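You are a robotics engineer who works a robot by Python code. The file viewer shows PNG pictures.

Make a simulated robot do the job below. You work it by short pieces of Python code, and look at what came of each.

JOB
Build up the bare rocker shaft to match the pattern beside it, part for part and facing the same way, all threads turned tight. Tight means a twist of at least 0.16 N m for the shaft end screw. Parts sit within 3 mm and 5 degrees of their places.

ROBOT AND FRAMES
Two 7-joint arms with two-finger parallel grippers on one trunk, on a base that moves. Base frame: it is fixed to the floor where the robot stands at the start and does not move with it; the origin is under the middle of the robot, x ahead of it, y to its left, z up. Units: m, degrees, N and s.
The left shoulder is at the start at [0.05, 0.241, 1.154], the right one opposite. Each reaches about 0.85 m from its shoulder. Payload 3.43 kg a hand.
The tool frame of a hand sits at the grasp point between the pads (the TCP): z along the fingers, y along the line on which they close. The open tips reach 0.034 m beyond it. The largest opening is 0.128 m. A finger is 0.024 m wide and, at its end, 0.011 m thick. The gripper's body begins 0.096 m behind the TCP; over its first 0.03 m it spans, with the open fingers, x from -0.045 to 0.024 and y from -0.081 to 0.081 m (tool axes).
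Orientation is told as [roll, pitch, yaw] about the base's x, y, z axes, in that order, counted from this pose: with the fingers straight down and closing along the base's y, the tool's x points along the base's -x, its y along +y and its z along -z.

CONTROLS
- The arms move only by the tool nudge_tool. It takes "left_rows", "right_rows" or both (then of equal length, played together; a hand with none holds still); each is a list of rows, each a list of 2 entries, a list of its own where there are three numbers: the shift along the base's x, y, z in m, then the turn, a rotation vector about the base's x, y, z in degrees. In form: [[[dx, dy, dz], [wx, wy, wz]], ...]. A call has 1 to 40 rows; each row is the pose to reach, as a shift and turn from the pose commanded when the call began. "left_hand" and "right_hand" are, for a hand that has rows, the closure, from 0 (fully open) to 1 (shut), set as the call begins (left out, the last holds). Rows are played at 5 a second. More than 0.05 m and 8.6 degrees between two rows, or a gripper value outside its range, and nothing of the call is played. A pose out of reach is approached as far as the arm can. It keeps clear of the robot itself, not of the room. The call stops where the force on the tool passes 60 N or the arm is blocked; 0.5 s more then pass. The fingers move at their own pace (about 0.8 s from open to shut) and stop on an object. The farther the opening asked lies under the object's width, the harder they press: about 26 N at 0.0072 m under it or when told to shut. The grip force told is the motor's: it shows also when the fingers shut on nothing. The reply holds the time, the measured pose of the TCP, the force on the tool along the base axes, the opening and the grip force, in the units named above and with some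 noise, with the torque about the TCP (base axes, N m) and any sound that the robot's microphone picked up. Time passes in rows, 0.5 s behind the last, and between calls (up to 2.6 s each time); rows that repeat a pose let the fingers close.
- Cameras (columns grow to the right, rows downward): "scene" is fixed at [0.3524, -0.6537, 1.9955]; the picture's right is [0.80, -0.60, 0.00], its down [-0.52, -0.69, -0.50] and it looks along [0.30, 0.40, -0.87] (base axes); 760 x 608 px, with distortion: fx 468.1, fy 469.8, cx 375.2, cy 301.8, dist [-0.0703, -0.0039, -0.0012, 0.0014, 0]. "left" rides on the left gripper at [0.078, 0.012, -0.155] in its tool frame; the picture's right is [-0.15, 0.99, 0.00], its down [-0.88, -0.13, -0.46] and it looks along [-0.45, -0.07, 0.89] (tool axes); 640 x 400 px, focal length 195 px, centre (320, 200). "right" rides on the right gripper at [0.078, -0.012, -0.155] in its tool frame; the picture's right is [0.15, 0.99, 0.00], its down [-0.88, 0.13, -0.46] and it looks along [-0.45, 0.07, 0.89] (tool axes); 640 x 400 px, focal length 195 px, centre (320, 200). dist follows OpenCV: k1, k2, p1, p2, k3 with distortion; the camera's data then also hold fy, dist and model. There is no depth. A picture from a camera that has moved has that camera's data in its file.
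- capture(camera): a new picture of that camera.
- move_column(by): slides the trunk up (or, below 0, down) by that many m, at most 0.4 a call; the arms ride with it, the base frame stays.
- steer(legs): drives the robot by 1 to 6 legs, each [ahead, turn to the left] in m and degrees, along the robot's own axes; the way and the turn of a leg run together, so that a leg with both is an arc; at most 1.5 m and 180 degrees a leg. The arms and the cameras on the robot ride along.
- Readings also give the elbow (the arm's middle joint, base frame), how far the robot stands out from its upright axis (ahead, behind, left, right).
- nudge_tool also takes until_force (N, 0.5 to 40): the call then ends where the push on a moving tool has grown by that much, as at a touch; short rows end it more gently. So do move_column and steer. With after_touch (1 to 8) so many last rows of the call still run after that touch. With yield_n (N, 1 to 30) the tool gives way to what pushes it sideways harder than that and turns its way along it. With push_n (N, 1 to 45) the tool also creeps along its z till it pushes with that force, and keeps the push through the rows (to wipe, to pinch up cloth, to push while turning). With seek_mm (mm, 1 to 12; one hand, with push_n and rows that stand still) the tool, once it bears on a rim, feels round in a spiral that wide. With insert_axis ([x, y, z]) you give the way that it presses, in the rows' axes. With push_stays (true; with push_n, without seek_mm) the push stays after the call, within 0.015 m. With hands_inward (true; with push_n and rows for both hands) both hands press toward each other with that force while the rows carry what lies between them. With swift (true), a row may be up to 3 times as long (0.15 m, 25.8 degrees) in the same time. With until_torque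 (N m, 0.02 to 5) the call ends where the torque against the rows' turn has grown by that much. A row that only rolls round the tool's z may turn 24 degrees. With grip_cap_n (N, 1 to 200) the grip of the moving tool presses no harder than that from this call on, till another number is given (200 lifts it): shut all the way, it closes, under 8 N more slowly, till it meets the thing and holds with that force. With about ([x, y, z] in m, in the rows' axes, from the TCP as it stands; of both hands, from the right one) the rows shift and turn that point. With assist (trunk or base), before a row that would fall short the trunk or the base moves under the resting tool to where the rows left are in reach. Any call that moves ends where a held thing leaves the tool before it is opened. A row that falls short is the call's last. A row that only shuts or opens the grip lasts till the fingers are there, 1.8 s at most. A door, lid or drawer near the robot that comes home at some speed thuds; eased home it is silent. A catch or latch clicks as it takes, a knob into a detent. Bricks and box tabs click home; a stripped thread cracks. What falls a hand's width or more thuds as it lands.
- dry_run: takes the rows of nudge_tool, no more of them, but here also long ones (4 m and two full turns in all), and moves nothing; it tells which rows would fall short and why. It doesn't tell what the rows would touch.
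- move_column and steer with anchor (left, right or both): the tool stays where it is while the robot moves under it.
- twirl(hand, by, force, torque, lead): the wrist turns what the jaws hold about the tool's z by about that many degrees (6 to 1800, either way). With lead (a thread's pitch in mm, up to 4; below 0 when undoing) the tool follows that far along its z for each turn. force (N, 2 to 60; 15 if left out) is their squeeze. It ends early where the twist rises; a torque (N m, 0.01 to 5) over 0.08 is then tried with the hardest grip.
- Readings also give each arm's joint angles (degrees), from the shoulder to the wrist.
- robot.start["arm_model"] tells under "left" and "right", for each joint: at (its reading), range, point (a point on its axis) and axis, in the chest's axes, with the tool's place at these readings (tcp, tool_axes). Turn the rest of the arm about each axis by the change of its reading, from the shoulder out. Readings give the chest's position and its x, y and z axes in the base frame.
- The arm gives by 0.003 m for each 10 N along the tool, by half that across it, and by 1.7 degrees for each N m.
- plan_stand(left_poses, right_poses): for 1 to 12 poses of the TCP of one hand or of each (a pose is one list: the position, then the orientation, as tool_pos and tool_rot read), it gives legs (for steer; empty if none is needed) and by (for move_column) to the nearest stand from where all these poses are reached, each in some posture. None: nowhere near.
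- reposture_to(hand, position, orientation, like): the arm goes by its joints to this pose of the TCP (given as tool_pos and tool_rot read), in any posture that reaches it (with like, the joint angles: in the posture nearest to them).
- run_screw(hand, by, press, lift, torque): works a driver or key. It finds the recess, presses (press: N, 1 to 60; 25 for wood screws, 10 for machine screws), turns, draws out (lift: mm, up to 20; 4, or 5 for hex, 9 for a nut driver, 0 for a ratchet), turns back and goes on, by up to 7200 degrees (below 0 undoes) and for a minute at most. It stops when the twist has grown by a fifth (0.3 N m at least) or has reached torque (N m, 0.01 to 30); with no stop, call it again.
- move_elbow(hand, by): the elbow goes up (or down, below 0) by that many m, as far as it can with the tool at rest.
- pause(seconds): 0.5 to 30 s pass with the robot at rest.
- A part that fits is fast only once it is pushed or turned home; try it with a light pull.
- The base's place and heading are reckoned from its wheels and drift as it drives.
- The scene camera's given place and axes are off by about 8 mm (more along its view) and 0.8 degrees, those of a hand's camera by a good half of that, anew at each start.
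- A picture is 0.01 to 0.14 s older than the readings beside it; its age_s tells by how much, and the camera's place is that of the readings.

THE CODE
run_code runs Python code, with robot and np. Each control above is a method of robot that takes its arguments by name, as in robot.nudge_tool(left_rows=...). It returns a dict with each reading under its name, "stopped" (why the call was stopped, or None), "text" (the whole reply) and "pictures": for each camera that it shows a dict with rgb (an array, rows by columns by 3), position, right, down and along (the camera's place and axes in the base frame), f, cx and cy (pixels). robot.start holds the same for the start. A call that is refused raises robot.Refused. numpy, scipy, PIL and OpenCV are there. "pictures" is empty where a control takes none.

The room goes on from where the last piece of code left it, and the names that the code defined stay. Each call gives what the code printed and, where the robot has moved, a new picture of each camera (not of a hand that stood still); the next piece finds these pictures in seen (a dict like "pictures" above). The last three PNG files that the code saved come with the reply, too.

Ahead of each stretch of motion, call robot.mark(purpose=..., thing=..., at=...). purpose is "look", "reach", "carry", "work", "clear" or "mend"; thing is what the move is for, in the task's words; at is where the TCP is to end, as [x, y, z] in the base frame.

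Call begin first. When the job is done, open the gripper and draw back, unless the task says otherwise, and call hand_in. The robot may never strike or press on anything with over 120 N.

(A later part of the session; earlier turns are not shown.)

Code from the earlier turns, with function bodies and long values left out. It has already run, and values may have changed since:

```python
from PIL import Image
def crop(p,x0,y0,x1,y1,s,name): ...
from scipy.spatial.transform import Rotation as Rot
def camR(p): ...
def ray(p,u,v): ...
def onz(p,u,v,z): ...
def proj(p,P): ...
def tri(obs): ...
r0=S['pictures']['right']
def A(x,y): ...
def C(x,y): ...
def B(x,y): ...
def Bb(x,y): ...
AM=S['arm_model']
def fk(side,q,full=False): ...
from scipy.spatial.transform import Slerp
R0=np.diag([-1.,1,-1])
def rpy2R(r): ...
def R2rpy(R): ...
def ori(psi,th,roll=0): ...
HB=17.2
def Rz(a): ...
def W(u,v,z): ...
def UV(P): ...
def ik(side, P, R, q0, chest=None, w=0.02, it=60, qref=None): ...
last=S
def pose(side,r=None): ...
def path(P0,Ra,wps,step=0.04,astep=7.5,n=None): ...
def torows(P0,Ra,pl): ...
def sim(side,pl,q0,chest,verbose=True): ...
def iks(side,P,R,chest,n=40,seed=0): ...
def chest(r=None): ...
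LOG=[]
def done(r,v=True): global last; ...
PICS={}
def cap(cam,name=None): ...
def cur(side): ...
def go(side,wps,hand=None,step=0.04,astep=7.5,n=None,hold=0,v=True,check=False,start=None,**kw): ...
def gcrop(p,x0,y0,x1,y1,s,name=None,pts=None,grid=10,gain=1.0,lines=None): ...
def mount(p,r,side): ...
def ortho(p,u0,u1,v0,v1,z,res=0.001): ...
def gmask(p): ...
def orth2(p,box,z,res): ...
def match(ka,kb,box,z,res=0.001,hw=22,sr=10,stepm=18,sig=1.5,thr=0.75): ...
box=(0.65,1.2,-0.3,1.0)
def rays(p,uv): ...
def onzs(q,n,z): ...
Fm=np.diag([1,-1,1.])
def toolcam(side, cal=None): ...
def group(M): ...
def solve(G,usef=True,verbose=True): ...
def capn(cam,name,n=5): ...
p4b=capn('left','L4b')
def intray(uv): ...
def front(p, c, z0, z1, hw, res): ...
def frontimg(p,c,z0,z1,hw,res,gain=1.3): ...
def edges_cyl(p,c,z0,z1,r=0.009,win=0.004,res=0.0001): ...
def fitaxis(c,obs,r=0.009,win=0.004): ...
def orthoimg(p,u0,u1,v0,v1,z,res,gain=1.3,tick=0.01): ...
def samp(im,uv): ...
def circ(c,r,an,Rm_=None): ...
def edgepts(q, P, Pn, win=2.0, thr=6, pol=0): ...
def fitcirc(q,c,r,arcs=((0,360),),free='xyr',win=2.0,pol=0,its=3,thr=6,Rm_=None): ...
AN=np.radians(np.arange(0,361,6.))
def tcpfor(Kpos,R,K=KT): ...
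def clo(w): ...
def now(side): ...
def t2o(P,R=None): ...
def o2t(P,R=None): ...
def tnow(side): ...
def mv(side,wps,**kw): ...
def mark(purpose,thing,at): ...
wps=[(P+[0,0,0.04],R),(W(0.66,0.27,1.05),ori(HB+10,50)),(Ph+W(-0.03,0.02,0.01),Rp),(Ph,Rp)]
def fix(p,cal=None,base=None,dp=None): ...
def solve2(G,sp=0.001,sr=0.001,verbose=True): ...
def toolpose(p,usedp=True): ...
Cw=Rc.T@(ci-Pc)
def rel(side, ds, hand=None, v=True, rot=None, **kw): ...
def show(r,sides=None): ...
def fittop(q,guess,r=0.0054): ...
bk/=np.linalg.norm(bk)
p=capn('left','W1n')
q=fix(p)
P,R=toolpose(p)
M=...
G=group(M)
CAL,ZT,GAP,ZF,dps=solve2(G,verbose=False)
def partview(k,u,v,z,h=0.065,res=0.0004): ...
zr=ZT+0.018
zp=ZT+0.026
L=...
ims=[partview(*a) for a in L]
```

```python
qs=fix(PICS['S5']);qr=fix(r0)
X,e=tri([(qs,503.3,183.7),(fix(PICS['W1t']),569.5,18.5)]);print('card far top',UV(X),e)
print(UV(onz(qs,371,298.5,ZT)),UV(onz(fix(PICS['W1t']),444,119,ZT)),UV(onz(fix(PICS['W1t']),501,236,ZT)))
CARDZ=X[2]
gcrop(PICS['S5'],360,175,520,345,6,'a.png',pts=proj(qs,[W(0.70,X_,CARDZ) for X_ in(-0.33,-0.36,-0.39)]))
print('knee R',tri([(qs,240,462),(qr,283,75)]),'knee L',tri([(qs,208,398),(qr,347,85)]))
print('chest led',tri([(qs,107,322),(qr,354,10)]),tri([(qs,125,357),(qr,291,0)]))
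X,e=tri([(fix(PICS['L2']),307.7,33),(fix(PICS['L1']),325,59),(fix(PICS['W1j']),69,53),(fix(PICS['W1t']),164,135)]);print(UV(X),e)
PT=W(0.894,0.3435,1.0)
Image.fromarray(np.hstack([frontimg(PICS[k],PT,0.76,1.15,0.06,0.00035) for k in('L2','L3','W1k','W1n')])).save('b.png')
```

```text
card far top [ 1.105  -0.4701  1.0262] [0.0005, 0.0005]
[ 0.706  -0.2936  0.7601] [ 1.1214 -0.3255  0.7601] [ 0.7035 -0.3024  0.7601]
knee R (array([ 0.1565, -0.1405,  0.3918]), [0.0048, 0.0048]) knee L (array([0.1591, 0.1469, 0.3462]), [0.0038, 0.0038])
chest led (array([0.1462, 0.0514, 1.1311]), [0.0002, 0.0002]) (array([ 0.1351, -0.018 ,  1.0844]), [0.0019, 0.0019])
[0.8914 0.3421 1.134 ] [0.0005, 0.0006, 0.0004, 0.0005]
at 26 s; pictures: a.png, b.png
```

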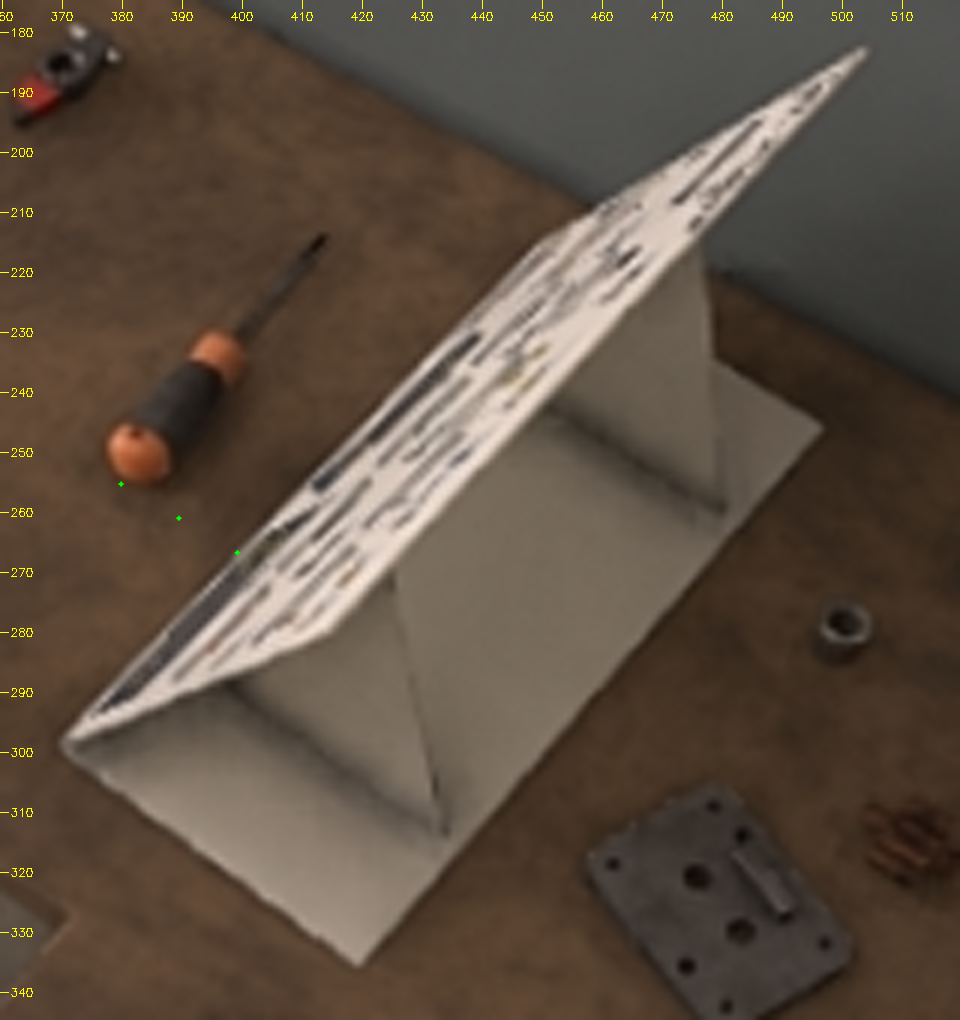

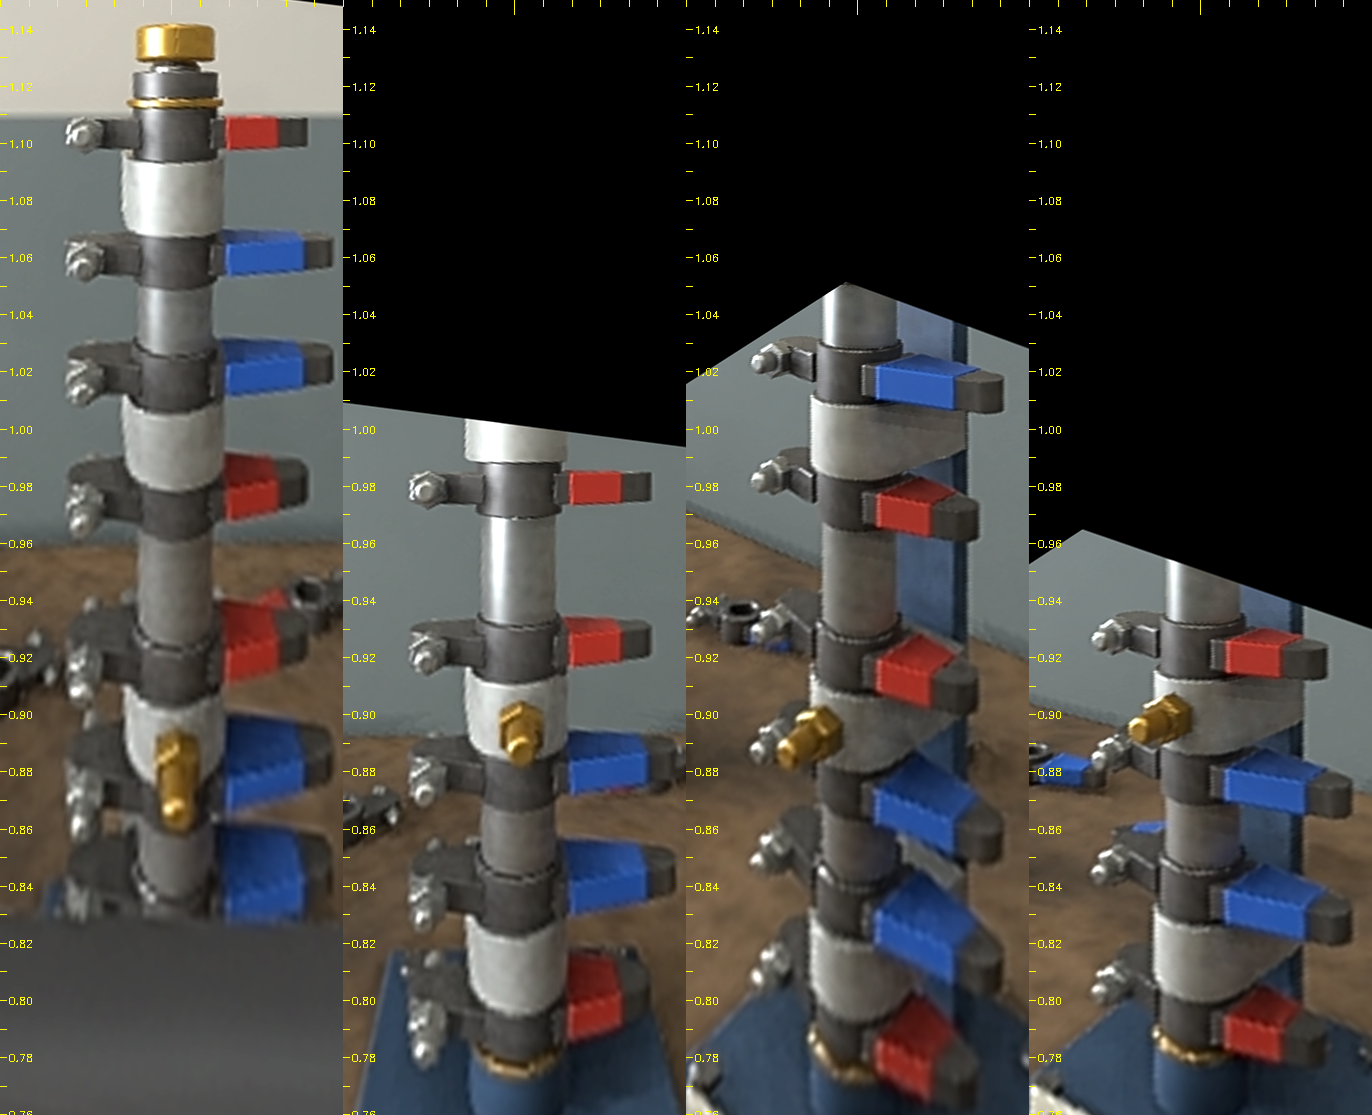

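```python
RG=np.array(AM['left']['range'])
def wrap(a): return (a+180)%360-180
SW=np.radians(np.arange(-180,180,6.))
def aik(side,P,R,ch,sw=SW):
    # all postures over the swivel angle; P,R,ch in one frame. returns q (n,7), elbow, wrist, shoulder, margin
    Pc=ch[1].T@(P-ch[0]);Rc=ch[1].T@R
    if side=='right': Pc=Fm@Pc;Rc=Fm@Rc@Fm
    Sh=np.array([0.05,0.2412,0]);Wr=Pc-0.236*Rc[:,2];d=Wr-Sh;D=np.linalg.norm(d)
    a=np.array([0.02,0,-0.31]);b=np.array([-0.02,0,-0.30]);la,lb=np.linalg.norm(a),np.linalg.norm(b)
    c=(D*D-la*la-lb*lb)/(2*la*lb)
    if abs(c)>1:return None
    q4=np.arccos(c)+np.arctan2(.02,.31)+np.arctan2(.02,.30)
    R4=Rot.from_euler('y',-q4).as_matrix();w0=a+R4@b;n0=w0/D;y0=np.array([0,1.,0]);F0=np.array([n0,y0,np.cross(n0,y0)]).T
    n=d/D;e1=np.cross(n,[0,0,1.]);e1=e1/(np.linalg.norm(e1)+1e-9);e2=np.cross(n,e1)
    Y=-(np.cos(sw)[:,None]*e1+np.sin(sw)[:,None]*e2)
    F=np.stack([np.broadcast_to(n,Y.shape),Y,np.cross(n,Y)],2);R3=F@F0.T
    el=Sh+R3@a
    A1=np.degrees(np.arctan2(R3[:,0,2],R3[:,2,2]));A2=np.degrees(np.arcsin(np.clip(-R3[:,1,2],-1,1)));A3=np.degrees(np.arctan2(R3[:,1,0],R3[:,1,1]))
    Rw=np.transpose(R3@R4,(0,2,1))@(Rc@R0.T)
    B2=np.degrees(np.arccos(np.clip(Rw[:,2,2],-1,1)));B1=np.degrees(np.arctan2(Rw[:,1,2],Rw[:,0,2]));B3=np.degrees(np.arctan2(Rw[:,2,1],-Rw[:,2,0]))
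    Q=[];br=[]
    for i,(s1,s2,s3) in enumerate(((-A1,A2,A3),(wrap(-A1+180),wrap(180-A2),wrap(A3+180)))):
        for j,(w1_,w2,w3) in enumerate(((B1,-B2,B3),(wrap(B1+180),B2,wrap(B3+180)))):
            Q.append(np.c_[s1,s2,s3,np.full(len(s1),np.degrees(q4)),w1_,w2,w3])
    Q=np.array(Q);mg=np.minimum(Q-RG[:,0],RG[:,1]-Q).min(2)
    T=lambda X:((X@Fm if side=='right' else X)@ch[1].T+ch[0])
    return dict(q=Q,mg=mg,el=T(el),wr=T(Wr),sh=T(Sh),D=D)
s=aik('left',*pose('left'),chest());k=np.unravel_index(np.abs(s['q']-last['left_joint angles']).max(2).argmin(),s['mg'].shape);print(s['q'][k],last['left_joint angles'],np.degrees(SW[k[1]]),s['el'][k[1]],last['left_elbow'])
s=aik('right',*pose('right'),chest());k=np.unravel_index(np.abs(s['q']-last['right_joint angles']).max(2).argmin(),s['mg'].shape);print(s['q'][k],last['right_joint angles'],np.degrees(SW[k[1]]),s['el'][k[1]],last['right_elbow'])
# obstacle distances in the bench frame (u,v,z)
def dbox(X,lo,hi):
    d=np.maximum(np.array(lo)-X,X-np.array(hi));return np.linalg.norm(np.maximum(d,0),axis=-1)+np.minimum(d.max(-1),0)
SU,SV=0.7517,0.143
CA=np.array([0.705,-0.297,0.76]);Cx=np.array([0.415,-0.029,0]);Cx=Cx/np.linalg.norm(Cx);Cy=np.array([-0.013,-0.144,0.266]);Cy-=Cx*(Cx@Cy);CL=np.linalg.norm(Cy);Cy/=CL;CF=np.array([Cx,Cy,np.cross(Cx,Cy)])
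Cyh=np.cross([0,0,1.],Cx);CH=np.array([Cx,Cyh,[0,0,1.]])
STACKZ=0.791
def dist(X,shaft=True,names=False):
    D={'table':np.minimum(dbox(X,[0.622,-0.9,0.7],[1.2,1.7,0.76]),dbox(X,[-0.25,-0.9,0.7],[1.2,-0.353,0.76])),
       'wall':np.minimum(1.17-X[...,0],X[...,1]+0.88),
       'pattern':np.minimum(dbox(X,[0.86,0.287,0.76],[0.94,0.383,1.115]),dbox(X,[0.875,0.325,0.76],[0.91,0.36,1.143])),
       'card':np.minimum(dbox((X-CA)@CF.T,[0,0,-0.004],[0.417,CL,0.004]),dbox((X-CA)@CH.T,[0.06,-0.16,0],[0.36,-0.08,0.15])),
       'tray2':dbox(X,[0.80,0.535,0.76],[0.97,0.88,0.81]),'gearbox':dbox(X,[0.65,0.9,0.76],[1.1,1.35,0.9]),
       'pump':dbox(X,[0.07,-0.52,0.76],[0.33,-0.39,0.82])}
    if shaft: D['shaft']=np.minimum(np.minimum(dbox(X,[SU-.009,SV-.009,0.76],[SU+.009,SV+.009,1.129]),dbox(X,[SU+.035,SV-.013,0.76],[SU+.044,SV+.013,1.112])),dbox(X,[SU-.035,SV-.055,0.76],[SU+.035,SV+.04,STACKZ]))
    return D if names else np.min(list(D.values()),0)
def gridbox(lo,hi,st=0.012): return np.stack(np.meshgrid(*[np.linspace(a,b,max(2,int(np.ceil((b-a)/st))+1)) for a,b in zip(lo,hi)]),-1).reshape(-1,3)
def handpts(side):
    sg=1 if side=='left' else -1
    return np.vstack([gridbox([-.045,-.081,-.15],[.024,.081,-.096],0.015),gridbox([.03,sg*.012-.025,-.195],[.105,sg*.012+.025,-.148],0.015),gridbox([-.045,-.045,-.2],[.045,.045,-.15],0.02)])
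HP={s_:handpts(s_) for s_ in('left','right')}
TT=np.linspace(0,1,9)[None,:,None]
def armclear(s,ch):
    el=s['el'][:,None,:];up=s['sh']+(el-s['sh'])*TT;fo=el+(s['wr']-el)*TT
    c=np.minimum((dist(up)-0.06).min(1),(dist(fo)-0.05).min(1))
    loc=lambda X:(X-ch[0])@ch[1]
    body=lambda X:np.minimum(dbox(loc(X),[-.15,-.15,-.6],[.14,.15,.1]),dbox(loc(X),[-.14,-.13,0.1],[.14,.13,.42]))
    c2=np.minimum((body(up[:,3:])-0.05).min(1),(body(fo)-0.05).min(1))
    return np.minimum(c,c2+0.01)
def stand(u,v,h,z=1.154): return (np.array([u,v,z]),Rz(h))
def feas(side,P,R,ch,mn=5,mc=0.015,ret=False):
    s=aik(side,P,R,ch)
    if s is None or s['D']>0.60:return None
    ok=s['mg'][:2]>mn
    if not ok.any():return None
    c=armclear(s,ch);ok&=(c>mc)[None]
    if not ok.any():return None
    s['ok']=ok;s['c']=c
    return s
def handclear(side,P,R): return float(dist(HP[side]@R.T+P).min())
def tcpK(u,v,z,psi,th): R=ori(psi,th);return tcpfor([u,v,z],R),R
import time;t=time.time();s=feas('left',*tcpK(SU,SV,0.8,0,50),stand(0,0,-17.2));print(s['ok'].sum(1),time.time()-t,handclear('left',*tcpK(SU,SV,0.8,0,50)))
```

```text
[  35.8172   50.4529  -44.6613  102.3579   17.7371  -63.7964 -122.0434] [36.1, 50.7, -45.0, 102.3, 18.1, -63.6, -122.0] 66.0 [0.1832 0.4715 0.9925] [0.1827, 0.4704, 0.9916]
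[123.2035   2.2807 -66.3897  81.5255 -57.1911 115.5859 -85.9655] [123.5, 2.3, -66.8, 81.6, -56.9, 115.2, -86.1] 96.00000000000001 [ 0.3052 -0.235   1.3298] [0.3041, -0.2374, 1.3312]
[21  8] 0.003018617630004883 0.053681849428090955
at 26 s; pictures: none, as the robot has not moved
```

```python
PARTS={'redL':('r',0.7045,0.508,66),'blueL':('r',0.821,0.493,-15),'blue2':('r',1.049,0.443,122),'blue3':('r',1.068,0.603,-85),'red2':('r',1.10,0.245,103),'red3':('r',1.066,-0.022,175),'red4':('r',0.612,-0.485,97),'blueR':('r',0.233,-0.694,-15),
'oil':('p',0.781,-0.0125,-50),'ped1':('p',0.70,-0.184,165),'ped3':('p',1.055,0.115,-62),'ped4':('p',0.525,-0.503,115),
'sp1':('s',0.995,-0.583,0),'sp2':('s',1.078,-0.627,0),'sp3':('s',0.845,-0.755,0)}
def bodyok(u,v,h,m=0.015):
    X=gridbox([-0.28,-0.23,0],[0.16,0.23,0.001],0.03)@Rz(h).T+[u,v,0.74]
    return dist(X,names=True)['table'].min()>m
STS=[(u,v,h,z) for u in(0.12,0.22,0.30,0.37,0.43) for v in(-0.1,-0.02,0.06,0.15,0.25,0.4,0.55,0.7) for h in(-60,-40,-20,0,20,40) for z in(1.154,1.05) if bodyok(u,v,h)]+[(0,0,-17.2,1.154)]
print(len(STS))
from functools import lru_cache
@lru_cache(None)
def fset(side,u,v,z,psi,th):
    P,R=tcpK(u,v,z,psi,th)
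    if handclear(side,P,R)<0.008:return frozenset()
    out=[]
    for st in STS:
        ch_=stand(*st);sh=ch_[0]+ch_[1]@np.array([0.05,0.2412*(1 if side=='left' else -1),0]);D=np.linalg.norm(P-0.236*R[:,2]-sh)
        if 0.22<D<0.6 and feas(side,P,R,ch_) is not None:out.append(st)
    return frozenset(out)
def placeset(side,psi,th,z=0.85): return fset(side,SU,SV,z,psi,th)&fset(side,SU,SV,1.14,psi,th)
t=time.time()
for side in('left','right'):
    for psi in(-90,-55,0,55,90):print(side,psi,len(placeset(side,psi,45)))
print(time.time()-t)
for nm,(k,u,v,d) in PARTS.items():
    opts={'r':[('A',d,-90),('A35',d+35,-55),('B',d+180,90),('B35',d+145,55),('C',d+90,0)],'p':[('P',d,0)],'s':[('S',a,0) for a in(-60,-30,0)]}[k]
    for o,pp,pl_ in opts:
        for side in('left','right'):
            a=fset(side,u,v,0.763,wrap(pp),45)
            if a:
                b=a&placeset(side,pl_,45)
                print(nm,o,wrap(pp),pl_,side,'pick',len(a),'both',len(b),sorted(b)[::max(1,len(b)//4)][:5] if b else ('pick only',sorted(a)[::max(1,len(a)//3)][:4]))
print(time.time()-t)
```

```text
313
left -90 160
left -55 160
left 0 105
left 55 65
left 90 27
right -90 59
right -55 100
right 0 152
right 55 151
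right 90 125
5.1313347816467285
redL A 66 -90 left pick 199 both 133 [(0.12, -0.02, -40, 1.05), (0.22, -0.02, 0, 1.154), (0.3, -0.02, -40, 1.154), (0.3, 0.55, -40, 1.154), (0.43, 0.4, 0, 1.154)]
redL A 66 -90 right pick 130 both 53 [(0.12, 0.15, 40, 1.154), (0.12, 0.7, 40, 1.154), (0.22, 0.7, 40, 1.05), (0.3, 0.7, 40, 1.05), (0.43, 0.7, 0, 1.154)]
redL A35 101 -55 left pick 188 both 144 [(0.12, -0.02, -60, 1.05), (0.12, 0.55, -40, 1.154), (0.22, 0.4, -40, 1.05), (0.3, 0.4, -40, 1.154)]
redL A35 101 -55 right pick 109 both 81 [(0.12, 0.15, 40, 1.154), (0.22, 0.15, 20, 1.154), (0.22, 0.7, 20, 1.05), (0.3, 0.7, -20, 1.05), (0.43, 0.7, 0, 1.154)]
redL B -114 90 left pick 163 both 4 [(0.12, 0.25, -60, 1.154), (0.22, 0.15, -60, 1.154), (0.37, 0.06, -20, 1.154), (0.43, -0.02, 0, 1.154)]
redL B -114 90 right pick 43 both 2 [(0.22, 0.4, 40, 1.154), (0.43, 0.55, 0, 1.154)]
redL B35 -149 55 left pick 130 both 18 [(0.12, 0.25, -60, 1.05), (0.22, 0.15, -20, 1.154), (0.3, 0.15, -40, 1.154), (0.37, -0.02, -20, 1.154), (0.37, 0.15, -20, 1.154)]
redL B35 -149 55 right pick 38 both 14 [(0.22, 0.4, 40, 1.05), (0.3, 0.4, 40, 1.154), (0.37, 0.4, 20, 1.154), (0.37, 0.55, 20, 1.154), (0.43, 0.55, 0, 1.154)]
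blueL A -15 -90 left pick 238 both 140 [(0.12, -0.02, -40, 1.05), (0.22, 0.06, -40, 1.05), (0.3, -0.02, 0, 1.05), (0.37, -0.02, -20, 1.05)]
blueL A -15 -90 right pick 84 both 47 [(0.12, 0.25, 40, 1.05), (0.12, 0.7, 40, 1.05), (0.22, 0.7, 0, 1.154), (0.3, 0.7, -20, 1.05), (0.37, 0.7, 0, 1.154)]
blueL A35 20 -55 left pick 225 both 150 [(0.12, -0.1, 0, 1.05), (0.12, 0.4, -40, 1.154), (0.22, 0.25, -20, 1.154), (0.3, 0.15, 40, 1.154), (0.43, 0.4, 0, 1.05)]
blueL A35 20 -55 right pick 112 both 78 [(0.12, 0.15, 40, 1.154), (0.12, 0.7, 20, 1.05), (0.22, 0.7, -20, 1.05), (0.3, 0.55, 0, 1.05), (0.37, 0.7, 20, 1.154)]
blue2 B -58 90 left pick 69 both 1 [(0.37, 0.06, -20, 1.154)]
blue2 B -58 90 right pick 21 both 1 [(0.43, 0.55, 0, 1.154)]
blue2 B35 -93 55 left pick 13 both 0 ('pick only', [(0.3, 0.4, -60, 1.05), (0.3, 0.55, -60, 1.154), (0.37, 0.25, -20, 1.05), (0.43, 0.4, 0, 1.05)])
blue2 B35 -93 55 right pick 2 both 0 ('pick only', [(0.3, 0.7, 40, 1.05), (0.37, 0.7, 20, 1.05)])
blue3 A -85 -90 left pick 15 both 10 [(0.3, 0.55, -60, 1.05), (0.3, 0.55, -40, 1.05), (0.3, 0.7, -60, 1.05), (0.37, 0.4, -20, 1.05), (0.37, 0.55, -20, 1.154)]
blue3 A35 -50 -55 left pick 56 both 30 [(0.22, 0.4, -60, 1.05), (0.22, 0.7, -60, 1.05), (0.3, 0.55, -60, 1.154), (0.37, 0.4, -20, 1.05), (0.43, 0.4, 0, 1.05)]
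blue3 A35 -50 -55 right pick 9 both 6 [(0.22, 0.7, 40, 1.05), (0.3, 0.7, 20, 1.05), (0.3, 0.7, 40, 1.05), (0.3, 0.7, 40, 1.154), (0.37, 0.7, 20, 1.154)]
blue3 B 95 90 left pick 6 both 0 ('pick only', [(0.3, 0.25, -60, 1.05), (0.3, 0.4, -60, 1.05), (0.3, 0.55, -60, 1.05)])
blue3 B 95 90 right pick 2 both 0 ('pick only', [(0.3, 0.55, 40, 1.05), (0.37, 0.7, 20, 1.05)])
blue3 B35 60 55 left pick 55 both 7 [(0.22, 0.25, -40, 1.154), (0.3, 0.15, -40, 1.154), (0.3, 0.15, -20, 1.05), (0.3, 0.15, -20, 1.154), (0.3, 0.25, -40, 1.154)]
blue3 B35 60 55 right pick 21 both 6 [(0.22, 0.55, 40, 1.154), (0.3, 0.4, 40, 1.154), (0.3, 0.55, 20, 1.154), (0.37, 0.55, 20, 1.154), (0.37, 0.7, 0, 1.154)]
blue3 C 5 0 left pick 119 both 38 [(0.12, 0.4, -60, 1.05), (0.22, 0.4, -60, 1.05), (0.3, 0.15, 0, 1.05), (0.3, 0.4, -40, 1.05), (0.37, 0.25, 0, 1.05)]
blue3 C 5 0 right pick 36 both 24 [(0.12, 0.7, 40, 1.05), (0.22, 0.7, 40, 1.05), (0.3, 0.7, 0, 1.154), (0.37, 0.7, 0, 1.05)]
red3 B -5 90 left pick 43 both 16 [(0.12, -0.02, -60, 1.05), (0.12, 0.06, -60, 1.154), (0.22, 0.06, -60, 1.05), (0.3, -0.1, 0, 1.154)]
red3 B -5 90 right pick 92 both 80 [(0.12, 0.06, 40, 1.05), (0.3, -0.02, 20, 1.154), (0.3, 0.4, 20, 1.154), (0.37, 0.25, 20, 1.05)]
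red3 B35 -40 55 left pick 46 both 9 [(0.12, -0.02, -60, 1.05), (0.22, -0.02, -40, 1.154), (0.3, 0.15, -40, 1.154), (0.37, -0.02, -20, 1.154), (0.43, -0.02, 0, 1.154)]
red3 B35 -40 55 right pick 58 both 24 [(0.22, 0.06, 40, 1.154), (0.3, 0.06, 20, 1.154), (0.37, -0.02, 20, 1.154), (0.37, 0.4, 20, 1.154)]
red3 C -95 0 left pick 9 both 0 ('pick only', [(0.3, -0.02, -60, 1.05), (0.3, 0.06, -40, 1.05), (0.3, 0.25, -60, 1.05)])
red3 C -95 0 right pick 1 both 0 ('pick only', [(0.37, 0.4, 20, 1.05)])
red4 A 97 -90 right pick 42 both 0 ('pick only', [(0.12, -0.1, 0, 1.05), (0.3, -0.02, 0, 1.05), (0.37, -0.02, 20, 1.05)])
red4 A35 132 -55 right pick 29 both 0 ('pick only', [(0.22, -0.1, 0, 1.05), (0.3, -0.02, 20, 1.154), (0.37, -0.02, 20, 1.05), (0.43, 0.06, 0, 1.05)])
red4 B -83 90 left pick 29 both 15 [(0.12, -0.02, -60, 1.05), (0.12, -0.02, -40, 1.154), (0.12, 0.06, -40, 1.05), (0.22, -0.02, -60, 1.154), (0.22, 0.15, -60, 1.05)]
red4 B -83 90 right pick 158 both 104 [(0.12, -0.02, 20, 1.154), (0.22, 0.15, 20, 1.05), (0.3, 0.15, -20, 1.05), (0.37, 0.06, 0, 1.154)]
blueR A -15 -90 right pick 84 both 0 ('pick only', [(0, 0, -17.2, 1.154), (0.22, -0.1, 0, 1.05), (0.3, -0.02, -40, 1.05)])
blueR A35 20 -55 right pick 32 both 0 ('pick only', [(0, 0, -17.2, 1.154), (0.12, -0.02, 20, 1.154), (0.22, -0.02, 0, 1.05), (0.37, -0.02, -20, 1.05)])
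blueR B 165 90 right pick 49 both 34 [(0.12, -0.02, 20, 1.154), (0.3, -0.02, 0, 1.05), (0.37, -0.1, 0, 1.05), (0.37, 0.06, -20, 1.05), (0.43, 0.06, 0, 1.05)]
ped1 P 165 0 left pick 16 both 0 ('pick only', [(0.22, -0.02, -60, 1.05), (0.3, -0.02, -60, 1.05), (0.3, 0.06, -60, 1.154), (0.43, -0.1, 0, 1.05)])
ped1 P 165 0 right pick 74 both 28 [(0.12, 0.06, 40, 1.05), (0.22, 0.15, 20, 1.05), (0.3, 0.06, 20, 1.154), (0.37, -0.02, 20, 1.154)]
ped4 P 115 0 right pick 46 both 17 [(0.12, -0.02, 20, 1.05), (0.22, 0.06, 20, 1.05), (0.3, 0.06, 0, 1.154), (0.37, -0.02, 20, 1.154), (0.37, 0.06, 20, 1.154)]
sp1 S 0 0 right pick 24 both 9 [(0.22, -0.02, 20, 1.05), (0.3, -0.02, 20, 1.154), (0.37, -0.02, 20, 1.05), (0.37, 0.06, 0, 1.05), (0.37, 0.06, 20, 1.154)]
sp2 S 0 0 right pick 8 both 2 [(0.37, -0.02, 20, 1.05), (0.37, -0.02, 20, 1.154)]
sp3 S -60 0 right pick 36 both 13 [(0.22, -0.02, 20, 1.05), (0.3, -0.02, 20, 1.154), (0.3, 0.06, 20, 1.154), (0.37, 0.06, 0, 1.05), (0.37, 0.06, 20, 1.154)]
sp3 S -30 0 right pick 32 both 12 [(0.22, -0.02, 20, 1.05), (0.3, -0.02, 20, 1.154), (0.37, -0.02, 20, 1.05), (0.37, 0.06, 0, 1.154)]
sp3 S 0 0 right pick 16 both 3 [(0.3, -0.02, 20, 1.05), (0.37, -0.02, 20, 1.05), (0.37, -0.02, 20, 1.154)]
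12.624202728271484
at 26 s; pictures: none, as the robot has not moved
```

```python
def track(side,pl,q0,ch,wt=np.ones(7),gain=0.0,sub=2,w=0.02):
    rg=RG;q=np.array(q0,float);out=[];mid=rg.mean(1);half=(rg[:,1]-rg[:,0])/2
    p0,R0_=fk(side,q);prev=(ch[0]+ch[1]@p0,ch[1]@R0_)
    for (P,R) in pl:
        sl=Slerp([0,1],Rot.from_matrix([prev[1],R]))
        for t in np.linspace(0,1,sub+1)[1:]:
            Pc=ch[1].T@(prev[0]+(P-prev[0])*t-ch[0]);Rc=ch[1].T@sl(t).as_matrix()
            for k in range(4):
                p,Rt,pts,axs=fk(side,q,True)
                e=np.r_[Pc-p,0.25*Rot.from_matrix(Rc@Rt.T).as_rotvec()]
                J=np.vstack([np.cross(axs,p-pts).T,0.25*axs.T]);act=np.ones(7,bool)
                for _ in range(3):
                    Wi=np.diag(act/wt);Ji=Wi@J.T@np.linalg.inv(J@Wi@J.T+w*w*np.eye(6))
                    dq=Ji@e+(np.eye(7)-Ji@J)@(act*(-gain*((q-mid)/half)**5))*(k==0)
                    bad=((q<=rg[:,0]+1e-6)&(dq<0))|((q>=rg[:,1]-1e-6)&(dq>0))
                    if not (bad&act).any():break
                    act&=~bad
                q=np.clip(q+np.clip(np.degrees(dq),-15,15),rg[:,0],rg[:,1])
        p,Rt,pts,axs=fk(side,q,True);e=np.linalg.norm(np.r_[Pc-p,0.25*Rot.from_matrix(Rc@Rt.T).as_rotvec()])
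        out.append((q.copy(),e,pts@ch[1].T+ch[0]));prev=(P,R)
    return out
segs=[]
for i in range(len(LOG)-1):
    a,b=LOG[i],LOG[i+1]
    if np.abs(np.array(a['left_joint angles'])-b['left_joint angles']).max()>6:
        big=abs(a['left_tool_pos'][2]-b['left_tool_pos'][2])>0.3
        segs.append((a,b,path(*pose('left',a),(wps[:-1] if big else [])+[pose('left',b)])))
for g in(0,0.03):
    print('gain',g)
    for a,b,pl in segs:
        o=track('left',pl,a['left_joint angles'],chest(a),gain=g)[-1]
        print(np.round(o[0]-b['left_joint angles']),np.round(o[2][3]-b['left_elbow'],3))
# finger profile from the picture: top face x=+0.012
tc=toolcam('left')
def onx(u,v,x=0.012):
    o,r=ray(tc,u,v);return o+r*(x-o[0])/r[0]
for uv in[(337.5,170),(349.5,171),(342.5,186),(353.5,185.8),(360.5,185.8),(365.5,247),(392,246),(303.5,175),(294,177),(288,194.5),(281.5,195.5)]:print(uv,onx(*uv))
qj=fix(PICS['W1j'])
for a,b in[((289,104.5),(306.5,163.5)),((322.5,97.5),(330,160.3))]:
    X,e=tri([(qj,*a),(fix(PICS['W1i']),*b)]);print('guide top',UV(X),e)
qn=fix(PICS['W1n']);print('guide foot',UV(onz(qn,311,161.5,0.768)),UV(onz(qn,329,158.5,0.768)),UV(onz(fix(p4b),488.5,141,0.768)))
```

```text
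gain 0
[ 0.  1. -1.  0. -1.  0.  2.] [0.002 0.002 0.005]
[-0.  0.  0.  1.  0. -0. -0.] [-0.     0.002  0.003]
[ 0.  0. -1.  0. -0. -0.  1.] [ 0.004 -0.    -0.002]
[-0. -0.  0.  0. -0. -0. -0.] [0.003 0.001 0.001]
[-1. -0.  1.  0. -1. -1. -0.] [ 0.003 -0.002 -0.003]
[-0. -0.  0.  0. -0. -0. -0.] [ 0.001 -0.001 -0.   ]
[-1. -0.  1.  0. -0.  0. -0.] [ 0.001 -0.002 -0.003]
[-0. -0.  1.  0. -0. -0. -0.] [-0.001 -0.002 -0.003]
[-0. -0.  0.  0. -0. -0.  0.] [0.001 0.002 0.001]
gain 0.03
[ 1.  1. -1.  0. -1.  0.  2.] [0.002 0.003 0.006]
[ 0.  0. -1.  1. -1. -0.  2.] [0.    0.003 0.005]
[ 1.  0. -2.  0. -1.  0.  1.] [ 0.004 -0.    -0.   ]
[ 0.  0. -0.  0.  0. -0.  0.] [0.003 0.002 0.003]
[ 1.  1. -2.  0.  1.  1.  1.] [0.    0.003 0.004]
[ 1.  1. -1.  0.  1.  0.  1.] [0.    0.001 0.003]
[ 0.  0. -1.  0.  0.  0.  0.] [0.002 0.001 0.001]
[ 0. -0. -0.  0. -0.  0.  0.] [-0.    -0.    -0.001]
[-0. -0. -0.  0. -0. -0.  0.] [0.001 0.002 0.002]
(337.5, 170) [0.012  0.0169 0.033 ]
(349.5, 171) [0.012  0.028  0.0255]
(342.5, 186) [ 0.012   0.0178 -0.0086]
(353.5, 185.8) [ 0.012   0.0264 -0.0109]
(360.5, 185.8) [ 0.012   0.0317 -0.0126]
(365.5, 247) [ 0.012   0.0211 -0.0835]
(392, 246) [ 0.012   0.033  -0.0847]
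(303.5, 175) [ 0.012  -0.0176  0.0312]
(294, 177) [ 0.012  -0.027   0.0288]
(288, 194.5) [ 0.012  -0.0269 -0.0121]
(281.5, 195.5) [ 0.012  -0.0323 -0.0125]
guide top [0.7971 0.1564 1.1094] [0.0005, 0.0005]
guide top [0.7924 0.1293 1.1129] [0.0, 0.0]
guide foot [0.7915 0.1574 0.768 ] [0.7902 0.1294 0.768 ] [0.7921 0.1554 0.768 ]
at 26 s; pictures: none, as the robot has not moved
```

```python
def rect(x0,x1,y0,y1,z): 
    c=np.array([[x0,y0,z],[x1,y0,z],[x1,y1,z],[x0,y1,z],[x0,y0,z]]);return np.vstack([np.linspace(c[i],c[i+1],10) for i in range(4)])
gcrop(PICS['S5'],0,260,290,608,3.2,'a.png',gain=1.3,grid=20,lines=[proj(qs,rect(-0.28,0.16,-0.23,0.23,0.74))])
L=proj(qr,rect(-0.05,0.16,-0.23,0.23,0.74))
gcrop(r0,200,0,480,110,4.5,'b.png',gain=1.2,grid=20,lines=[L])
for a,b in[((150,490),(262,22)),((165,452),(259,14))]:print(tri([(qs,*a),(qr,*b)]))
for y in(-0.15,-0.2,-0.25):
    for uv in[(145,503),(100,507),(75,470),(222,490),(243,478)]:
        o,r=ray(qs,*uv);print(y,uv,o+r*(y-o[1])/r[1])
```

```text
(array([ 0.0108, -0.1601,  0.7013]), [0.057, 0.057])
(array([ 0.0648, -0.1338,  0.7935]), [0.0118, 0.0118])
-0.15 (145, 503) [-0.1037 -0.15    0.6092]
-0.15 (100, 507) [-0.1539 -0.15    0.7708]
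-0.15 (75, 470) [-0.0713 -0.15    1.0173]
-0.15 (222, 490) [ 0.0367 -0.15    0.2738]
-0.15 (243, 478) [ 0.1146 -0.15    0.2449]
-0.2 (145, 503) [-0.0594 -0.2     0.7466]
-0.2 (100, 507) [-0.1047 -0.2     0.8923]
-0.2 (75, 470) [-0.0302 -0.2     1.1146]
-0.2 (222, 490) [ 0.0672 -0.2     0.4441]
-0.2 (243, 478) [ 0.1374 -0.2     0.4181]
-0.25 (145, 503) [-0.0152 -0.25    0.884 ]
-0.25 (100, 507) [-0.0555 -0.25    1.0138]
-0.25 (75, 470) [ 0.0109 -0.25    1.2119]
-0.25 (222, 490) [ 0.0977 -0.25    0.6145]
-0.25 (243, 478) [ 0.1602 -0.25    0.5913]
at 26 s; pictures: a.png, b.png
```

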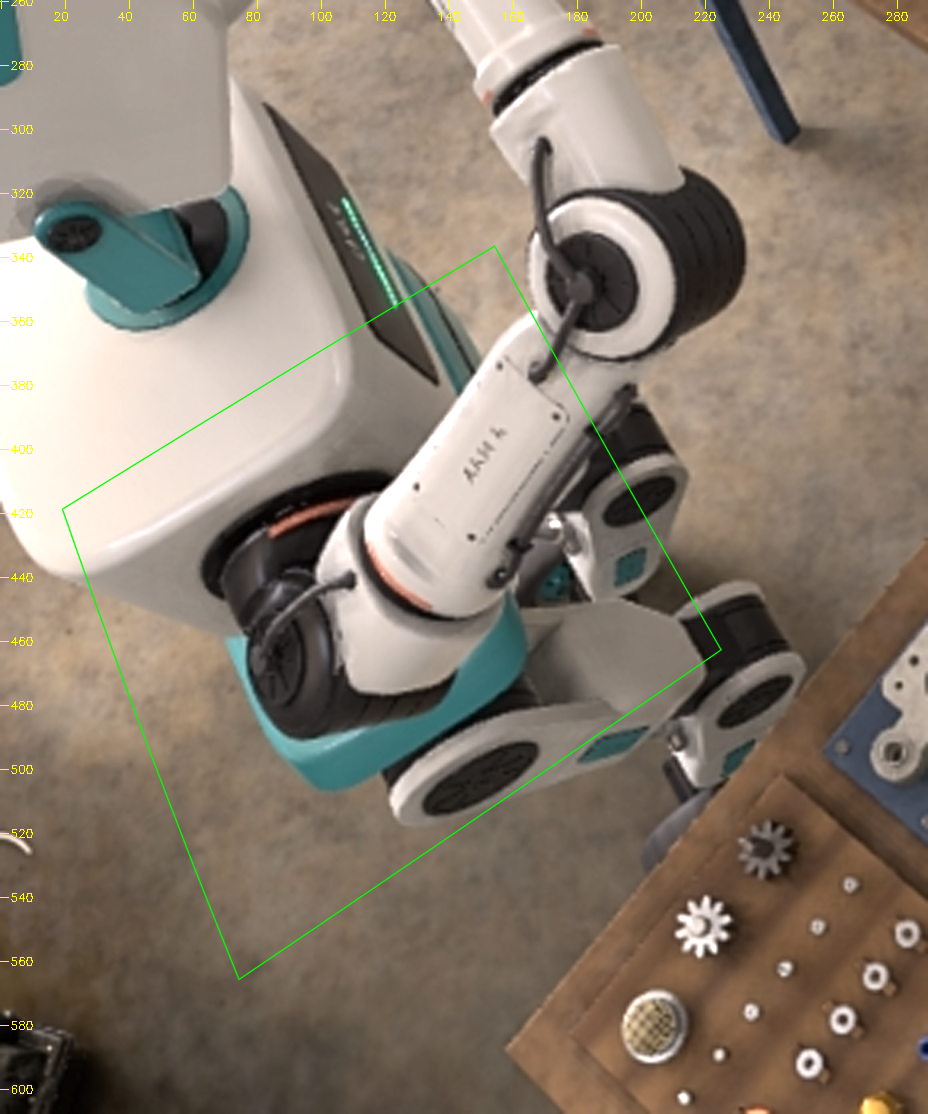

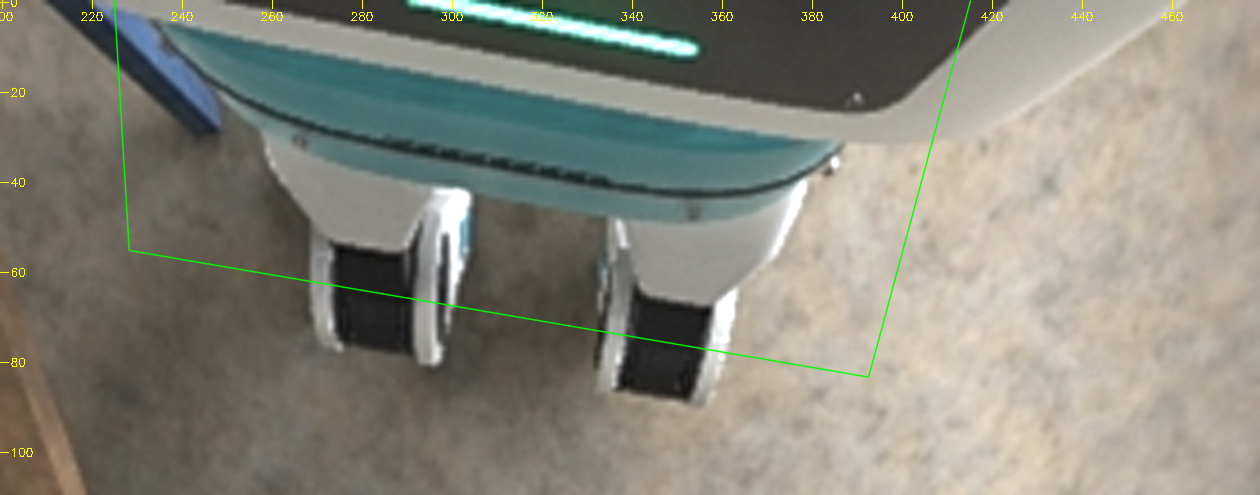

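```python
def bodyok(u,v,h,m=0.03):
    X=gridbox([-0.24,-0.21,0],[0.13,0.21,0.001],0.03)@Rz(h).T+[u,v,0.74]
    return dist(X,names=True)['table'].min()>m
def score(side,P,R,ch):
    s=aik(side,P,R,ch)
    if s is None:return -1
    c=armclear(s,ch);sc_=np.minimum(s['mg'][:2]/20,(c/0.05)[None]).max()
    return min(sc_,(0.61-s['D'])/0.05,handclear(side,P,R)/0.02)
def pk(nm,dpsi,th=45): k,u,v,d=PARTS[nm];return (u,v,0.763,d+dpsi,th)
TASKS={'redL':('left',[pk('redL',0)]),'blueL':('left',[pk('blueL',10)]),'Ltop':('left',[(SU,SV,1.14,-80,45)]),'Lbot':('left',[(SU,SV,0.79,-80,45)]),
'Rtop0':('right',[(SU,SV,1.14,0,t) for t in(45,52)]),'Rbot0':('right',[(SU,SV,0.81,0,45)]),'Rtop80':('right',[(SU,SV,1.14,80,45)]),'Rbot80':('right',[(SU,SV,0.87,80,45)]),
'ped4':('right',[pk('ped4',0)]),'ped1':('right',[pk('ped1',0)]),'red4':('right',[pk('red4',175)]),'red3':('right',[pk('red3',175)]),'blueR':('right',[pk('blueR',a) for a in(180,170)]),
'sp1':('right',[pk('sp1',a,t) for a in(-10,0,10,20) for t in(45,55)]),'sp2':('right',[pk('sp2',a,t) for a in(-10,0,10,20) for t in(45,55)]),'sp3':('right',[pk('sp3',a) for a in(-50,-30,-10)]),
'ped3':('right',[pk('ped3',90,t) for t in(45,55)]),'red2':('right',[pk('red2',-90+a,t) for a in(0,10) for t in(35,45,55)])}
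res=[]
t=time.time()
for u in(0.34,0.38,0.42):
  for v in(-0.06,-0.02,0.02,0.06):
    for h in(10,20,30):
      if not bodyok(u,v,h):continue
      for z in(1.154,1.09):
        ch_=stand(u,v,h,z)
        sc_={k:max(score(sd,*tcpK(*a),ch_) for a in al) for k,(sd,al) in TASKS.items()}
        res.append((sorted(sc_.values())[2],(u,v,h,z),sc_))
res.sort(key=lambda r:-r[0]);print(time.time()-t,list(TASKS))
for a,st,sc_ in res[:14]:print(st,' '.join('%s %.1f'%(k,v) for k,v in sc_.items() if v<0.95))
```

```text
3.6332387924194336 ['redL', 'blueL', 'Ltop', 'Lbot', 'Rtop0', 'Rbot0', 'Rtop80', 'Rbot80', 'ped4', 'ped1', 'red4', 'red3', 'blueR', 'sp1', 'sp2', 'sp3', 'ped3', 'red2']
(0.34, -0.02, 30, 1.09) Rtop0 0.9 Rbot0 0.9 Rbot80 0.5 ped4 0.9 ped1 0.8 red4 -0.3 sp2 0.8 red2 0.7
(0.38, -0.02, 20, 1.09) Rtop0 0.7 Rbot0 0.5 Rbot80 0.6 ped1 0.4 red4 -0.5 blueR 0.9 red2 0.6
(0.38, 0.02, 20, 1.09) Rtop0 0.7 Rbot0 0.7 Rbot80 0.4 ped1 0.5 red4 -0.3 blueR 0.7 sp2 0.6 red2 0.8
(0.38, -0.02, 20, 1.154) Rtop0 0.7 Rbot0 0.5 Rbot80 0.8 ped1 0.7 red4 0.0 sp2 0.8 red2 0.2
(0.34, 0.02, 20, 1.09) Rtop0 0.9 Rbot0 0.9 Rbot80 0.7 ped1 0.6 red4 -0.1 blueR 0.8 sp2 0.2 red2 0.5
(0.34, 0.02, 10, 1.154) Rtop0 0.8 Rbot0 0.7 ped4 0.8 red4 0.5 blueR 0.9 sp2 -1.0 red2 -1.0
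(0.38, 0.02, 10, 1.09) redL 0.6 Rtop0 0.6 Rbot0 0.5 Rbot80 0.8 ped1 0.6 red4 -0.2 sp2 0.6 red2 0.3
(0.34, -0.02, 10, 1.09) Rtop0 0.5 Rbot0 0.5 ped1 0.7 red4 -0.0 sp2 0.6 red2 -1.0
(0.34, 0.06, 20, 1.154) Rbot80 0.6 ped4 0.6 red4 0.5 blueR -1.0 sp1 0.5 sp2 -1.0 sp3 0.8 red2 0.5
(0.34, -0.02, 30, 1.154) Rbot0 0.9 Rbot80 0.6 ped1 0.8 red4 0.1 blueR 0.6 sp2 0.3 red2 0.4
(0.34, -0.02, 20, 1.09) Rtop0 0.9 Rbot0 0.7 ped1 0.4 red4 -0.2 sp2 0.9 red2 0.1
(0.38, 0.06, 10, 1.09) redL 0.5 Rtop0 0.4 Rbot0 0.4 Rbot80 0.6 ped1 0.6 red4 0.0 blueR 0.4 sp2 -0.3 red2 0.6
(0.34, -0.02, 10, 1.154) Rtop0 0.5 Rbot0 0.5 ped4 0.9 red4 0.4 sp2 0.2 red2 -1.0
(0.38, 0.06, 10, 1.154) redL 0.9 Rtop0 0.4 Rbot0 0.4 Rbot80 0.7 ped4 0.7 red4 0.5 blueR 0.1 sp1 0.8 sp2 -1.0 red2 0.4
at 26 s; pictures: none, as the robot has not moved
```

```python
def rotm(ax,a):
    c,s=np.cos(a),np.sin(a);M_=np.zeros(a.shape+(3,3));i,j=((1,2),(2,0),(0,1))[ax]
    M_[...,ax,ax]=1;M_[...,i,i]=c;M_[...,j,j]=c;M_[...,i,j]=-s;M_[...,j,i]=s;return M_
SHO=np.array([0.05,0.2412,0]);EA=np.array([0.02,0,-0.31]);EB=np.array([-0.02,0,-0.30])
def bfk(q):  # left-arm chest frame, q in rad (n,7)
    R1=rotm(1,-q[:,0]);R2=R1@rotm(0,q[:,1]);R3=R2@rotm(2,q[:,2]);R4=R3@rotm(1,-q[:,3]);R5=R4@rotm(2,q[:,4]);R6=R5@rotm(1,-q[:,5]);R7=R6@rotm(2,q[:,6])
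    el=SHO+R3@EA;wr=el+R4@EB;Rt=R7@R0;p=wr+0.236*Rt[:,:,2]
    ax=np.stack([-R1[:,:,1],R2[:,:,0],R3[:,:,2],-R4[:,:,1],R5[:,:,2],-R6[:,:,1],R7[:,:,2]],1)
    sh=np.broadcast_to(SHO,el.shape);pt=np.stack([sh,sh,sh,el,wr,wr,wr],1)
    return p,Rt,ax,pt
def rerr(Ra,Rb):
    E=Ra@np.swapaxes(Rb,-1,-2);v=np.stack([E[...,2,1]-E[...,1,2],E[...,0,2]-E[...,2,0],E[...,1,0]-E[...,0,1]],-1)/2
    s=np.linalg.norm(v,axis=-1,keepdims=True);c=(np.trace(E,axis1=-2,axis2=-1)[...,None]-1)/2
    return v*np.arctan2(s,c)/(s+1e-12)
RGr=np.radians(RG)
def btrack(side,Ps,Rs,q0,ch,its=3):
    # Ps (n,T,3), Rs (n,T,3,3) in the bench frame
    Pc=(Ps-ch[0])@ch[1];Rc=ch[1].T@Rs
    if side=='right':Pc=Pc@Fm;Rc=Fm@Rc@Fm
    n,T=Pc.shape[:2];q=np.radians(np.broadcast_to(q0,(n,7))).copy();Q=np.zeros((n,T,7));E=np.zeros((n,T));EL=np.zeros((n,T,3));WR=EL.copy()
    for t in range(T):
        for k in range(its+1):
            p,Rt,ax,pt=bfk(q);e=np.c_[Pc[:,t]-p,0.25*rerr(Rc[:,t],Rt)]
            if k==its:break
            J=np.concatenate([np.cross(ax,p[:,None]-pt),0.25*ax],2)
            dq=(J@np.linalg.solve(np.swapaxes(J,1,2)@J+1e-4*np.eye(6),e[...,None]))[...,0]
            bad=((q<=RGr[:,0]+1e-6)&(dq<0))|((q>=RGr[:,1]-1e-6)&(dq>0))
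            if bad.any():
                J=J*(~bad)[...,None];dq=(J@np.linalg.solve(np.swapaxes(J,1,2)@J+1e-4*np.eye(6),e[...,None]))[...,0]
            q=np.clip(q+dq/np.maximum(1,np.abs(dq).max(1,keepdims=True)/0.2),RGr[:,0],RGr[:,1])
        Q[:,t]=np.degrees(q);E[:,t]=np.linalg.norm(e,axis=1);EL[:,t]=pt[:,3];WR[:,t]=pt[:,4]
    F_=(lambda X:(X@Fm if side=='right' else X)@ch[1].T+ch[0])
    return Q,E,F_(EL),F_(WR),F_(SHO)
def armpts(side,q,ch):
    p,Rt,ax,pt=bfk(np.radians(np.atleast_2d(q)));F_=(lambda X:(X@Fm if side=='right' else X)@ch[1].T+ch[0])
    Rt=ch[1]@(Fm@Rt@Fm if side=='right' else Rt)
    return F_(SHO),F_(pt[:,3]),F_(pt[:,4]),F_(p),Rt
def surf(lo,hi,st):
    X=gridbox(lo,hi,st);return X[((np.abs(X-lo)<1e-9)|(np.abs(X-hi)<1e-9)).sum(1)>=2]
def handpts2(side):
    sg=1 if side=='left' else -1
    return np.vstack([surf([-.045,-.081,-.15],[.024,.081,-.096],0.028),surf([.05,sg*.012-.022,-.19],[.102,sg*.012+.022,-.147],0.03)])
HP2={s_:handpts2(s_) for s_ in('left','right')}
TIP=np.array([[0,0,0.02],[0,0,-0.03],[0,0,-0.07]])
def segd(X,a,b):
    d=b-a;t=np.clip(((X-a)@d)/(d@d),0,1);return np.linalg.norm(X-a-t[...,None]*d,axis=-1)
def clearance(side,sh,EL,WR,Ps,Rs,ch,other=None):
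    t=np.linspace(0,1,6)[:,None]
    up=sh+(EL[...,None,:]-sh)*t[2:];fo=EL[...,None,:]+(WR-EL)[...,None,:]*t
    wl=WR[...,None,:]+(Ps-WR)[...,None,:]*np.array([[0.15],[0.3]])
    arm=np.concatenate([up,fo,wl],-2);rad=np.r_[[0.06]*4,[0.055,0.05,0.045,0.045,0.045,0.05],[0.045]*2]
    ca=(dist(arm)-rad).min(-1)
    hp=Ps[...,None,:]+np.swapaxes(Rs@HP2[side].T,-1,-2);chd=dist(hp).min(-1)
    tp=Ps[...,None,:]+np.swapaxes(Rs@TIP.T,-1,-2);ct=dist(tp).min(-1)
    loc=lambda X:(X-ch[0])@ch[1]
    body=lambda X:np.minimum(dbox(loc(X),[-.15,-.16,-.45],[.145,.16,.08]),dbox(loc(X),[-.14,-.13,0.08],[.15,.13,.42]))
    cb=np.minimum((body(arm)-rad).min(-1)+0.012,np.minimum(body(hp).min(-1),body(tp).min(-1)-0.05))
    if other is not None:
        osh,oel,owr,op,oR=other;od=lambda X:np.minimum(np.minimum(segd(X,osh,oel[0]),segd(X,oel[0],owr[0]))-0.06,segd(X,owr[0],op[0])-0.10)
        cb=np.minimum(cb,np.minimum((od(arm)-rad).min(-1),np.minimum(od(hp).min(-1),od(tp).min(-1)-0.04)))
    return ca,chd,ct,cb
def uvp(P,R): return Rz(-HB)@P,Rz(-HB)@R
def xyp(P,R): return Rz(HB)@P,Rz(HB)@R
def angles(R):
    # psi, theta, roll with R=ori(psi,theta)*Rx(side lean)
    y=R[:,1];psi=np.degrees(np.arctan2(y[0],-y[1]));f=np.array([np.cos(np.radians(psi)),np.sin(np.radians(psi)),0])
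    return psi,np.degrees(np.arctan2(R[:,2]@f,-R[2,2])),np.degrees(np.arcsin(y[2]))
def bori(psi,th,ln=None):
    Rr=rotm(2,np.radians(psi)+np.pi)
    if ln is not None:Rr=Rr@rotm(0,np.radians(ln))
    return Rr@rotm(1,np.radians(th))@R0
print(np.abs(bori(np.array(30.),np.array(45.))-ori(30,45)).max(),angles(bori(np.array(30.),np.array(45.),np.array(5.))))
def tchest(r=None):
    c=chest(r);P,R=o2t(c[0],c[1]);return uvp(P,R)
sh,el,wr,pp,RR=armpts('right',last['right_joint angles'],tchest());print(pp,UV(last['right_tool_pos']),angles(RR[0]))
```

```text
2.220446049250313e-16 (np.float64(29.99999999999998), np.float64(45.109221547992476), np.float64(5.0))
[[ 0.2987 -0.0587  1.2326]] [ 0.299  -0.0597  1.2331] (np.float64(162.8743956775899), np.float64(-0.02040156541611752), np.float64(-0.003931573471745117))
at 26 s; pictures: none, as the robot has not moved
```

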